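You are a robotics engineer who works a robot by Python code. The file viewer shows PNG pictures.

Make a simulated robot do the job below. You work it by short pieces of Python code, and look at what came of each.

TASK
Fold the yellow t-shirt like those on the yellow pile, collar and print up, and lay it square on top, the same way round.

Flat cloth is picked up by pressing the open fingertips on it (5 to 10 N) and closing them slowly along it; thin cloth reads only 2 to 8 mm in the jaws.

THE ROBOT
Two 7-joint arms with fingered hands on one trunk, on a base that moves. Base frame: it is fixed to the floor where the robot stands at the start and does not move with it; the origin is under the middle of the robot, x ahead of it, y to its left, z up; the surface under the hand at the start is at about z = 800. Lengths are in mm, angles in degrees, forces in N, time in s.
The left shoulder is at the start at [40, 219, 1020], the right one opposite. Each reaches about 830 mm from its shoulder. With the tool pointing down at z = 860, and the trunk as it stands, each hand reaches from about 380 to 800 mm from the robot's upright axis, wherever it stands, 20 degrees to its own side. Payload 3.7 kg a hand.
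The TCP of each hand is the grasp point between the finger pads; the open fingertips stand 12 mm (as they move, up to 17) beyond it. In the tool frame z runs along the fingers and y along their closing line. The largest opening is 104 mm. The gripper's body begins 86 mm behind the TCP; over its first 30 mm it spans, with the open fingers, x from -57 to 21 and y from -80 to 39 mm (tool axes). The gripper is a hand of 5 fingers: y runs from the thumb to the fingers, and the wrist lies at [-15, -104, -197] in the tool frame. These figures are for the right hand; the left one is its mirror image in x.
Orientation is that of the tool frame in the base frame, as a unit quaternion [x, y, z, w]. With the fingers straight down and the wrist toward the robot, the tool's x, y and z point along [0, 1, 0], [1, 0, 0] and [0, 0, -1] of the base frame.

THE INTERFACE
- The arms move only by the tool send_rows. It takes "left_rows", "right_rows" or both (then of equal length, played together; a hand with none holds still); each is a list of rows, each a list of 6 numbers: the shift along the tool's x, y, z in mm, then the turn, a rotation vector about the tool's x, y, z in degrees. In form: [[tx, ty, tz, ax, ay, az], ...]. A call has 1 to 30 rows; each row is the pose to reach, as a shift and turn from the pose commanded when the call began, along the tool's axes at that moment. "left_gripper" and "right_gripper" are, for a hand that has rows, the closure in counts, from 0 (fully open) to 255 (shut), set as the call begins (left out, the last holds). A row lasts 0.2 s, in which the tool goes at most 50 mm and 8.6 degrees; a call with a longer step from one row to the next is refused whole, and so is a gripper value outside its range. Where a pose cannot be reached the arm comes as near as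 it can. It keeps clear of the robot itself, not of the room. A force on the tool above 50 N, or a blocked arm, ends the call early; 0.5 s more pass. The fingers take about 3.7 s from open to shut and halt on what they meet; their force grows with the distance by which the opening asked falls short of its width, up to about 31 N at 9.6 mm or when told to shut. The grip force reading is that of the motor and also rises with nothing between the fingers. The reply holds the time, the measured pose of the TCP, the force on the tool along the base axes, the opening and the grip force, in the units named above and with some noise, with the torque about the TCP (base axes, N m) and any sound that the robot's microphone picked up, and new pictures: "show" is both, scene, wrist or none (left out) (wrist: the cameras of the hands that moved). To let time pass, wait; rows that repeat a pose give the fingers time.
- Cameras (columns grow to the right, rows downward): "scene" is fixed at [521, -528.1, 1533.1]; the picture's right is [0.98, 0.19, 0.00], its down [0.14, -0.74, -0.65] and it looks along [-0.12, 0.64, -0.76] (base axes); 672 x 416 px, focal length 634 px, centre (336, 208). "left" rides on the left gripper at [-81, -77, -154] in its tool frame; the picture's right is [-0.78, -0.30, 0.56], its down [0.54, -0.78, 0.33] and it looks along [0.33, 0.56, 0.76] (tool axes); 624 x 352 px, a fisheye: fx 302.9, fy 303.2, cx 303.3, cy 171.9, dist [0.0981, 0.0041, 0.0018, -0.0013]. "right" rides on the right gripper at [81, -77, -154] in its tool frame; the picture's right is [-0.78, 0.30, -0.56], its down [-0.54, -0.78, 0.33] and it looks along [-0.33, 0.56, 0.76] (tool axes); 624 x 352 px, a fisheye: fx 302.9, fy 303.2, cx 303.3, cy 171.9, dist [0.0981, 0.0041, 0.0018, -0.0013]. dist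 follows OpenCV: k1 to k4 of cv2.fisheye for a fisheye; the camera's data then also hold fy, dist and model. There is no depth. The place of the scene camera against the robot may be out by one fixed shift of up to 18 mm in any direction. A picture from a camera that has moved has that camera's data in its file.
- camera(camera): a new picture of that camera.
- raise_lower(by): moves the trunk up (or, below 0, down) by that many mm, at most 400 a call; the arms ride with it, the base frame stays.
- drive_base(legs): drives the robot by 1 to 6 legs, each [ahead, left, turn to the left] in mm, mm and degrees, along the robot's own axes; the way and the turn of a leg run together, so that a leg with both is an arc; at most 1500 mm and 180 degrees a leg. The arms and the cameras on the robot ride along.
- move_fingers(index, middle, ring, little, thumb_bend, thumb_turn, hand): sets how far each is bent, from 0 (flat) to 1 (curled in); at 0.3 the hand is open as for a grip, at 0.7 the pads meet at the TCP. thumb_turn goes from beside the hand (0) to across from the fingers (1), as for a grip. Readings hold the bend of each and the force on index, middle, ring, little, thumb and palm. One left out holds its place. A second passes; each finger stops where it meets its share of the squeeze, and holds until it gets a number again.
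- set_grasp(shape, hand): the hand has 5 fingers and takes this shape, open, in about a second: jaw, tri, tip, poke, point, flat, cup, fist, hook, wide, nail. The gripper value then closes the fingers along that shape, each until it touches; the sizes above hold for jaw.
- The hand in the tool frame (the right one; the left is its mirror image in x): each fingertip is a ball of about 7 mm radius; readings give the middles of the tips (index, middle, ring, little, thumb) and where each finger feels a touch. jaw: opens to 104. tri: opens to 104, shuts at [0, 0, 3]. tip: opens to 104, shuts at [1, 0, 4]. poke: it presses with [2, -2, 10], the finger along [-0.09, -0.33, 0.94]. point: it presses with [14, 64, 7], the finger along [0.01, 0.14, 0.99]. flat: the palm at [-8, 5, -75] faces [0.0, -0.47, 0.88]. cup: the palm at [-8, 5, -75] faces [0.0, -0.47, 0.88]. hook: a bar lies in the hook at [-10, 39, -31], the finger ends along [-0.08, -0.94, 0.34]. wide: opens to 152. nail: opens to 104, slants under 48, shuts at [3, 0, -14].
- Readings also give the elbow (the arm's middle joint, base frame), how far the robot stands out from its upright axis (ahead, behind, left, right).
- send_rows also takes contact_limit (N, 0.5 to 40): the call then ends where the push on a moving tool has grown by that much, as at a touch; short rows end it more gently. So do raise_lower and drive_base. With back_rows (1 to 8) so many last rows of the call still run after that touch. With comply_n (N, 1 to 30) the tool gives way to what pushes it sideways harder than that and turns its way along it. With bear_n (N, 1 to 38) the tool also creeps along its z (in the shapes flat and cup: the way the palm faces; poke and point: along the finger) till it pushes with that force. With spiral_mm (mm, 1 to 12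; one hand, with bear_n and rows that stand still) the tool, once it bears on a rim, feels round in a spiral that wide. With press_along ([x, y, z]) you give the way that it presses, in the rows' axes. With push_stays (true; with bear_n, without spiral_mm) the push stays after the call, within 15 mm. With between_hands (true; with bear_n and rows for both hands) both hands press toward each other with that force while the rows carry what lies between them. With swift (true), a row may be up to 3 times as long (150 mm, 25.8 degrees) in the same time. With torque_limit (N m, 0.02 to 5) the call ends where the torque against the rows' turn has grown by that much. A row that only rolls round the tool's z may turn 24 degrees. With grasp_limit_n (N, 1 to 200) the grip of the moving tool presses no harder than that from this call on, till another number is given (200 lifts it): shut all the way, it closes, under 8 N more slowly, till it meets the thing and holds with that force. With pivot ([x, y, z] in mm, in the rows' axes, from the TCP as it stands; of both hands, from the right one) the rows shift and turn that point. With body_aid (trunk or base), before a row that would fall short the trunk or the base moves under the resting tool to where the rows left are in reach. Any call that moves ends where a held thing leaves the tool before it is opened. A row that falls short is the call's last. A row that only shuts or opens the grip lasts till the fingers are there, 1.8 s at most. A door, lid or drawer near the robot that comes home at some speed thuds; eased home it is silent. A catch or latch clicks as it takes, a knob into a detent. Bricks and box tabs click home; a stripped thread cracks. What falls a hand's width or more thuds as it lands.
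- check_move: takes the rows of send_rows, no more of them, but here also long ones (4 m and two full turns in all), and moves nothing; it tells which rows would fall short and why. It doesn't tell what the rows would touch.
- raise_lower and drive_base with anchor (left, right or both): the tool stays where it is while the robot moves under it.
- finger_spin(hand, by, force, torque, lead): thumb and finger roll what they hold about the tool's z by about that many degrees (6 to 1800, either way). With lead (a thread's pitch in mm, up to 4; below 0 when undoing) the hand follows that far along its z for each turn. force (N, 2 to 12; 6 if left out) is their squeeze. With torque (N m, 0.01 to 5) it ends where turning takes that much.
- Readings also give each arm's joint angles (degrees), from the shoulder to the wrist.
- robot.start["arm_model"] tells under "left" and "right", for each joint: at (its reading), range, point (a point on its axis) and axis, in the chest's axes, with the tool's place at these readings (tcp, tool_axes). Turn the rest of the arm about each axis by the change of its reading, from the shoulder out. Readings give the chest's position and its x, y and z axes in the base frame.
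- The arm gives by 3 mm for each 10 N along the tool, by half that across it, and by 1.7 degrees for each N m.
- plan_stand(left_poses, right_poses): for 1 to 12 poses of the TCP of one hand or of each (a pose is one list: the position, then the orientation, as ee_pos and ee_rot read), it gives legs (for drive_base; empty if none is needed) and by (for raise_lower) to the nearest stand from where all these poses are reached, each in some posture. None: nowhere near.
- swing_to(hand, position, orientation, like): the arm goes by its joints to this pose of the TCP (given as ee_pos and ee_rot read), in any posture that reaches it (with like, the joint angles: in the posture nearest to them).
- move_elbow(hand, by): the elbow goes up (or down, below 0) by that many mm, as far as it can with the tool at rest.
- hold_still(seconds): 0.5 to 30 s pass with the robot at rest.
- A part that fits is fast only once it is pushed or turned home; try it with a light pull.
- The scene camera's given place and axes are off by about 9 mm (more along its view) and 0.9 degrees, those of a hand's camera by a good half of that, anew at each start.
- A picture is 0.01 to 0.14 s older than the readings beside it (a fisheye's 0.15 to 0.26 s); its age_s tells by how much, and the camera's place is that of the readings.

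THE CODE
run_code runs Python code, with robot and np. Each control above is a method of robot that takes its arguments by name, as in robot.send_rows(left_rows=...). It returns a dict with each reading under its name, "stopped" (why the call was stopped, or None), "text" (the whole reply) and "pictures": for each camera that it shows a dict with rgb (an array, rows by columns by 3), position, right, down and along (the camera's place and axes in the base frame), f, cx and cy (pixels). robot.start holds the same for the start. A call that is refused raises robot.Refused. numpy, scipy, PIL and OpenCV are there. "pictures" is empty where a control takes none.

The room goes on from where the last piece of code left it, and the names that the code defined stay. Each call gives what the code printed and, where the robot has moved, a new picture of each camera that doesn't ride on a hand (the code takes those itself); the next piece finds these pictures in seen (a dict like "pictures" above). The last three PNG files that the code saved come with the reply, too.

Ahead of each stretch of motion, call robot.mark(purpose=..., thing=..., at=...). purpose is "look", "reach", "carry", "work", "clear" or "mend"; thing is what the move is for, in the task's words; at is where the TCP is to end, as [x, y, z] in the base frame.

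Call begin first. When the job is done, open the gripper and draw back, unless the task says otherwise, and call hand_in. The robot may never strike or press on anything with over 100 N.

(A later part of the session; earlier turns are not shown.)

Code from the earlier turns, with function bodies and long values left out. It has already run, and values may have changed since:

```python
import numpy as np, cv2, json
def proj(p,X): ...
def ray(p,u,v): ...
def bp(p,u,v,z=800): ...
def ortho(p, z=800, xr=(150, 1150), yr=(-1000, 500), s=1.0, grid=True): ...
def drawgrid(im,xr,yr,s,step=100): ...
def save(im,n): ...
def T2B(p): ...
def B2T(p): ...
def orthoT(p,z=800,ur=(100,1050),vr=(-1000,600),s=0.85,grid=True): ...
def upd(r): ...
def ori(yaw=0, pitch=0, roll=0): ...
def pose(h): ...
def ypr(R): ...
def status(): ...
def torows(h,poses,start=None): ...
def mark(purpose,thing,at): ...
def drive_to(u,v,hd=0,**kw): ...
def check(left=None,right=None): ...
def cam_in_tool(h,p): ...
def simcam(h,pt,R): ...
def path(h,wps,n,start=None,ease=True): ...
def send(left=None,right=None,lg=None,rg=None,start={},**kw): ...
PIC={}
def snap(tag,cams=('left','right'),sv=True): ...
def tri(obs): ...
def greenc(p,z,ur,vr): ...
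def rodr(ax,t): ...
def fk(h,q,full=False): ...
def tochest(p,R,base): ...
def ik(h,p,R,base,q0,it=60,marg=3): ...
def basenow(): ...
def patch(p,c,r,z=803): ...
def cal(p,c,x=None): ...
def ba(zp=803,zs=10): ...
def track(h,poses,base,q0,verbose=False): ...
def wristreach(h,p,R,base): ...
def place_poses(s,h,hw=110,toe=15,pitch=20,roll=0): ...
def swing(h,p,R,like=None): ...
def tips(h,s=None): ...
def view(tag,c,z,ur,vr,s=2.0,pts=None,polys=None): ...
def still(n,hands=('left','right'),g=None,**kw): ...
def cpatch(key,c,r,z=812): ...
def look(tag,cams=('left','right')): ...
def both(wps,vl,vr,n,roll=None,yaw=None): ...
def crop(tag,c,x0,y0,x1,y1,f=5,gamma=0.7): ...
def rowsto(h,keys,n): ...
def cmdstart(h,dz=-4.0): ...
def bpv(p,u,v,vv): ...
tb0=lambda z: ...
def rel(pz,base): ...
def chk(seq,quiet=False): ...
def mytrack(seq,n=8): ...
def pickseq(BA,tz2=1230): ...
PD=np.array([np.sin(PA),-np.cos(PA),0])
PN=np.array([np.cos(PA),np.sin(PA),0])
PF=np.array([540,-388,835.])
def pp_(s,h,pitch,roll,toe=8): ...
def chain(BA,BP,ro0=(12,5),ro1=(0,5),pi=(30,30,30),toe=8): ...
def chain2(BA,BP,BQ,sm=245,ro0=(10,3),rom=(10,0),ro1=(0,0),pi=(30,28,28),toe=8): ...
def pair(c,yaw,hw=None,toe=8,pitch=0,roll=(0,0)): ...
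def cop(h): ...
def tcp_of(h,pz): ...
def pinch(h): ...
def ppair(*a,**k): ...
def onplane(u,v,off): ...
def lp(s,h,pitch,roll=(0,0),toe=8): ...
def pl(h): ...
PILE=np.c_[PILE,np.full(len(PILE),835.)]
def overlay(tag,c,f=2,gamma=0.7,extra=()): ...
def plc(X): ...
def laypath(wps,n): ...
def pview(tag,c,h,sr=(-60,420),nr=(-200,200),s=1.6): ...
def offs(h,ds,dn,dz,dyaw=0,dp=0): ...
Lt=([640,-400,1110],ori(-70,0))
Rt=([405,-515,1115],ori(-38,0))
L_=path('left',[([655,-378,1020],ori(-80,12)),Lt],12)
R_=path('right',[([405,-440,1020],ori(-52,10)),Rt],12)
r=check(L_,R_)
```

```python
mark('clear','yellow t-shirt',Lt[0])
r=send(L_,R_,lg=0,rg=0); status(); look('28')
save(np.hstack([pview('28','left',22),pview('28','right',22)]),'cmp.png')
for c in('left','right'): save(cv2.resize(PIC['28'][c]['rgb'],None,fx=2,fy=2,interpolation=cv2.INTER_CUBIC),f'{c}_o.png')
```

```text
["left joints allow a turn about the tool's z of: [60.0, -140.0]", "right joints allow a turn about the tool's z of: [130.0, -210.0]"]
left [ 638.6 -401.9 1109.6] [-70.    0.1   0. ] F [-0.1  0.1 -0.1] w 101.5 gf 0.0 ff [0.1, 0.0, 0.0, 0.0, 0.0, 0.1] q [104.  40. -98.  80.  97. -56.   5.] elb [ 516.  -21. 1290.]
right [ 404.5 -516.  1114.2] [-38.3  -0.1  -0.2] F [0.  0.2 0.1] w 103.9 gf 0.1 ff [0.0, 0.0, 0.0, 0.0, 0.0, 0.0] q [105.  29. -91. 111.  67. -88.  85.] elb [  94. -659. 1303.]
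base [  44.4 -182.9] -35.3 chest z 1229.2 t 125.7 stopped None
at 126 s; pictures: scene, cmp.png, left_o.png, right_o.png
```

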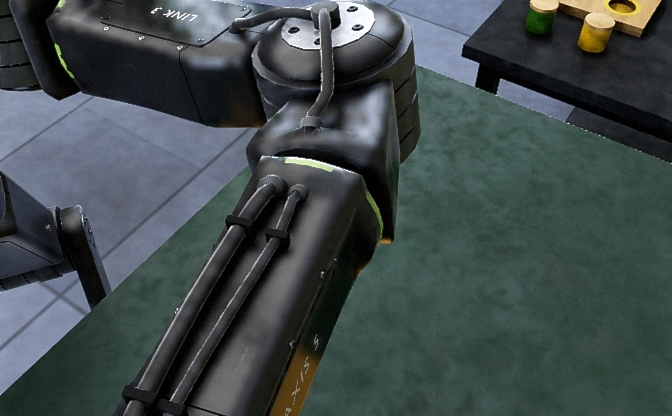

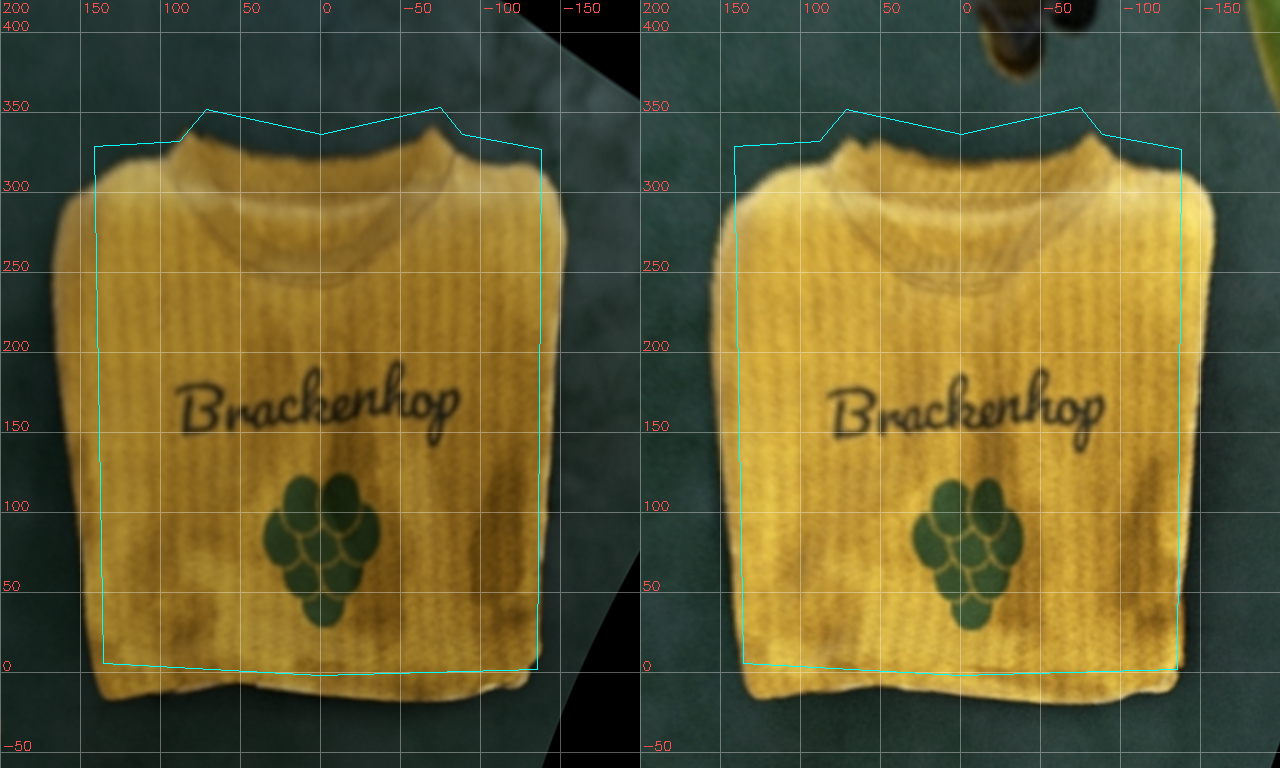

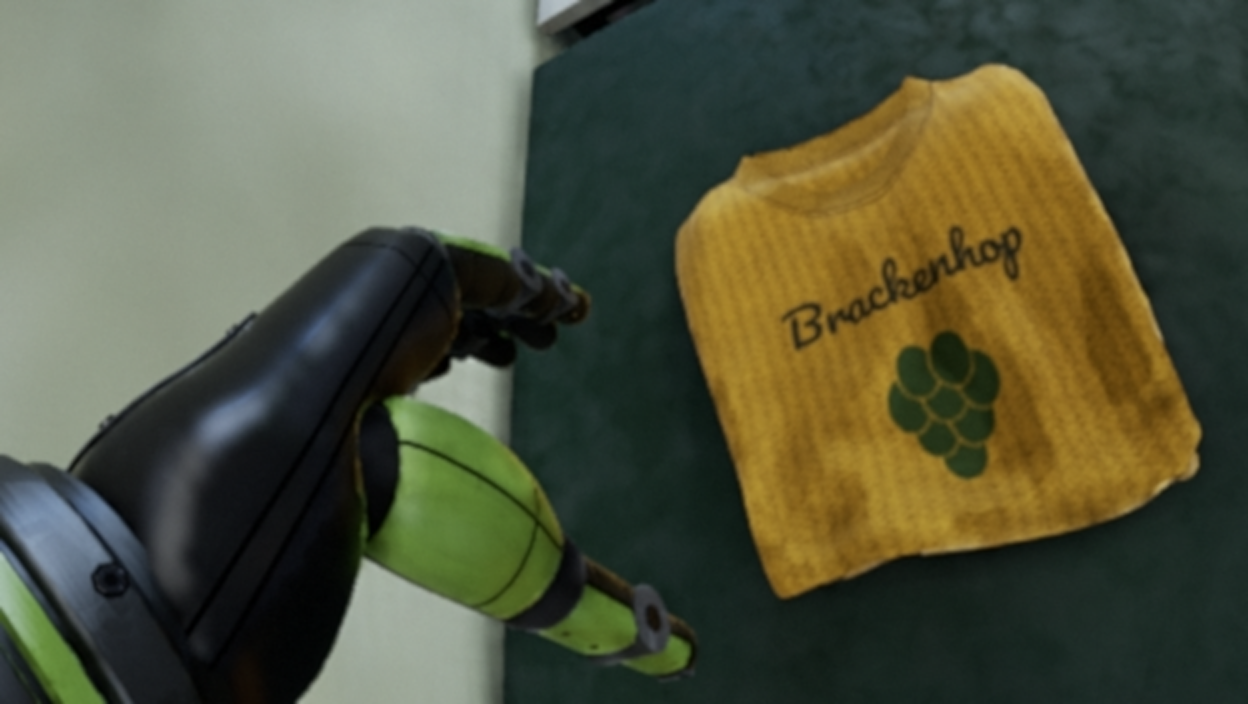

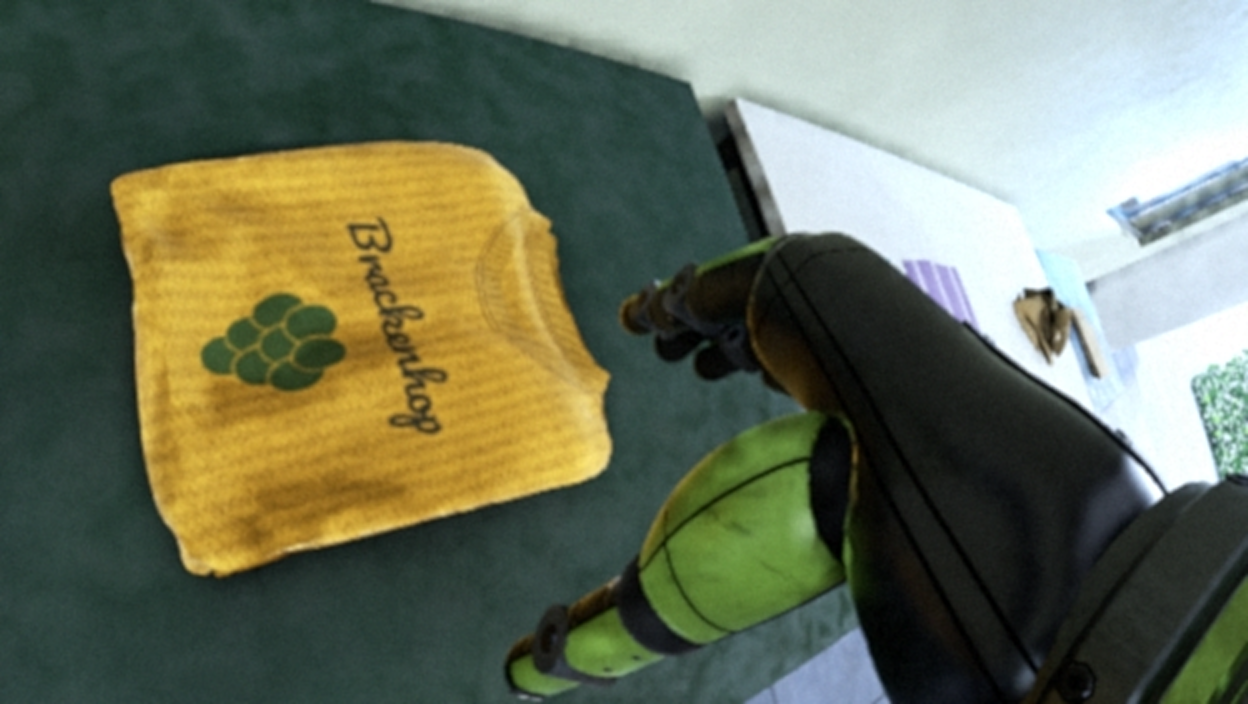

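```python
pL=cal(PIC['28']['left'],'left'); pR=cal(PIC['28']['right'],'right')
pairs={'collar tip far':((744,156),(550,220)),'collar tip near':((909,76),(609,376)),'fold corner far':((783,598),(111,184)),'grape tip':((970,478),(201,356)),
 'B':((803,325),(372,235)),'p':((1008,240),(428,420)),'neck':((838,213),(483,298)),'shoulder near':((1012,67),(607,462)),'shoulder far':((679,232),(482,151)),'fold corner near':((1197,470),(190,571))}
for n_,(a,b) in pairs.items():
    X,e=tri([(pL,a[0]/2-.25,a[1]/2-.25),(pR,b[0]/2-.25,b[1]/2-.25)]); print(n_,plc(X),np.abs(e).max())
# side edges: bracket by the two cameras at several heights
for h in(10,20,30):
    out=[]
    for c in('left','right'):
        p=cal(PIC['28'][c],c); row=[]
        for s_ in(30,150,260):
            ns=np.arange(-200,200.); uv=proj(p,T2B(PF+s_*PD+ns[:,None]*PN+[0,0,h])).astype(np.float32)
            col=cv2.remap(p['rgb'],uv[None,:,0],uv[None,:,1],cv2.INTER_LINEAR)[0].astype(int); m=(col[:,0]-col[:,2])>35
            row.append((int(ns[m].min()),int(ns[m].max())))
        out.append(row)
    print(h,out)
# pile's lower near corner before and after
for tag,q in(('25',(538,694)),('26',(585,584)),('27',(466,585))):
    print(tag,plc(B2T(bp(cal(PIC[tag]['right'],'right'),q[0]/2,q[1]/2,812))))
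save(np.hstack([crop('27','right',20,10,350,310,2,0.7),crop('27','left',285,0,624,300,2,0.7)]),'cmp.png')
save(np.hstack([crop('28','right',220,60,320,260,4,0.6),crop('28','left',330,20,530,220,4,0.6)]),'cmp2.png')
```

```text
collar tip far [359.  86.  -5.] 1.2
collar tip near [363. -78.  -8.] 1.3
fold corner far [-17. 138.   6.] 0.1
grape tip [29. -1. 11.] 0.9
B [174.  80.   1.] 0.9
p [169. -79.  18.] 1.2
neck [280.  28. -39.] 1.6
shoulder near [ 316. -152.    5.] 0.9
shoulder far [306. 165.  -2.] 1.4
fold corner near [  -9. -131.   11.] 1.2
10 [[(-141, 151), (-149, 163), (-156, 172)], [(-140, 150), (-147, 160), (-157, 163)]]
20 [[(-138, 147), (-146, 160), (-153, 167)], [(-140, 143), (-147, 153), (-158, 155)]]
30 [[(-135, 144), (-142, 157), (-150, 162)], [(-140, 136), (-147, 146), (-158, 146)]]
25 [   3. -136.  -23.]
26 [   3. -137.  -23.]
27 [   4. -137.  -23.]
at 126 s; pictures: cmp.png, cmp2.png
```

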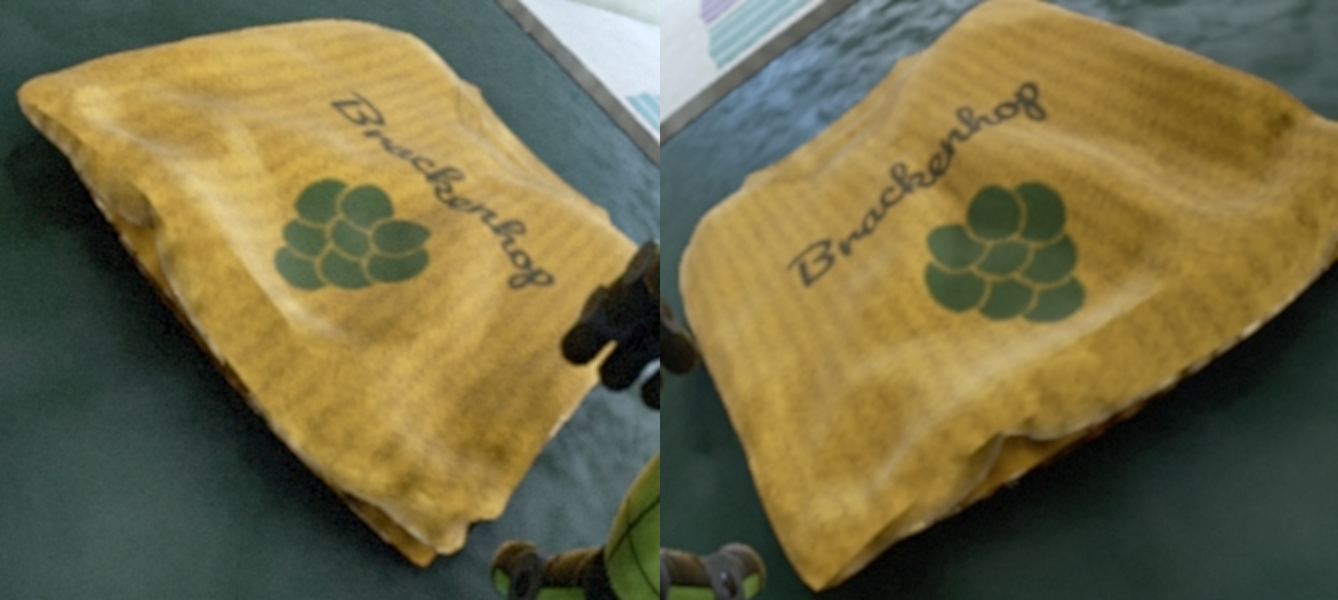

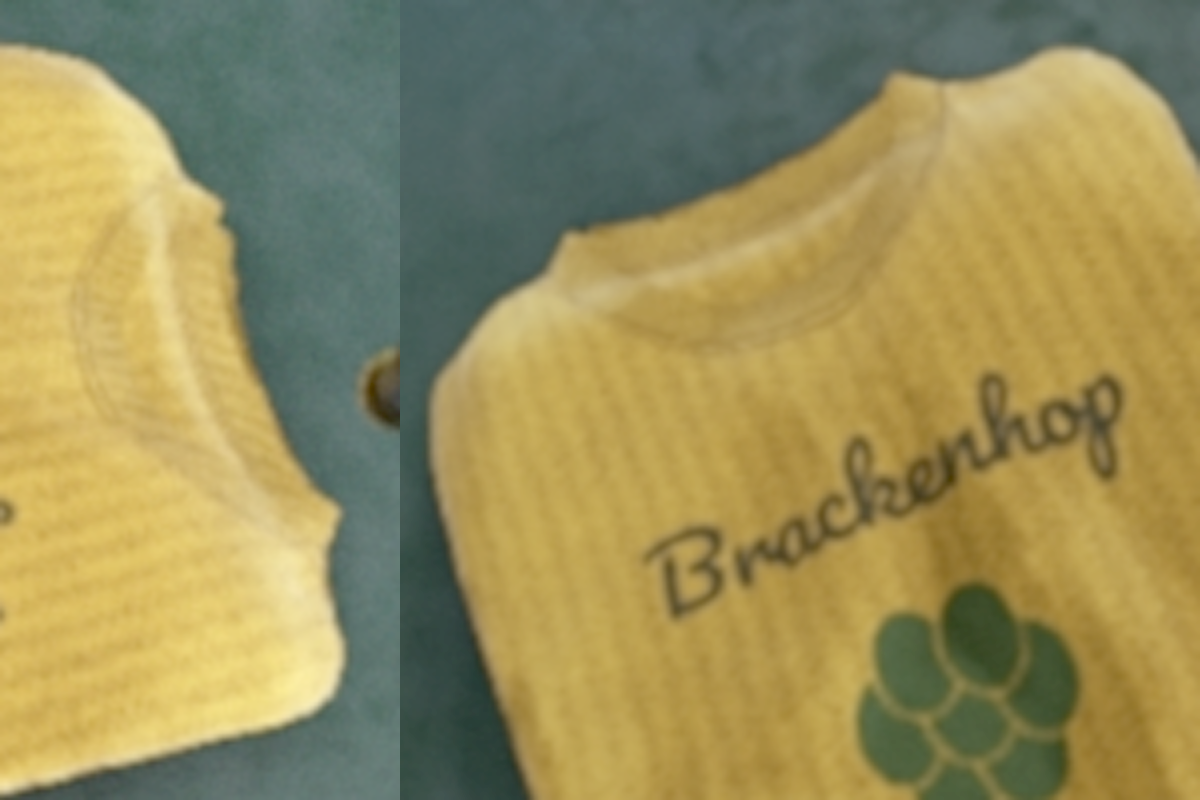

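Request:
hand_in()

```text
Handed in.
```

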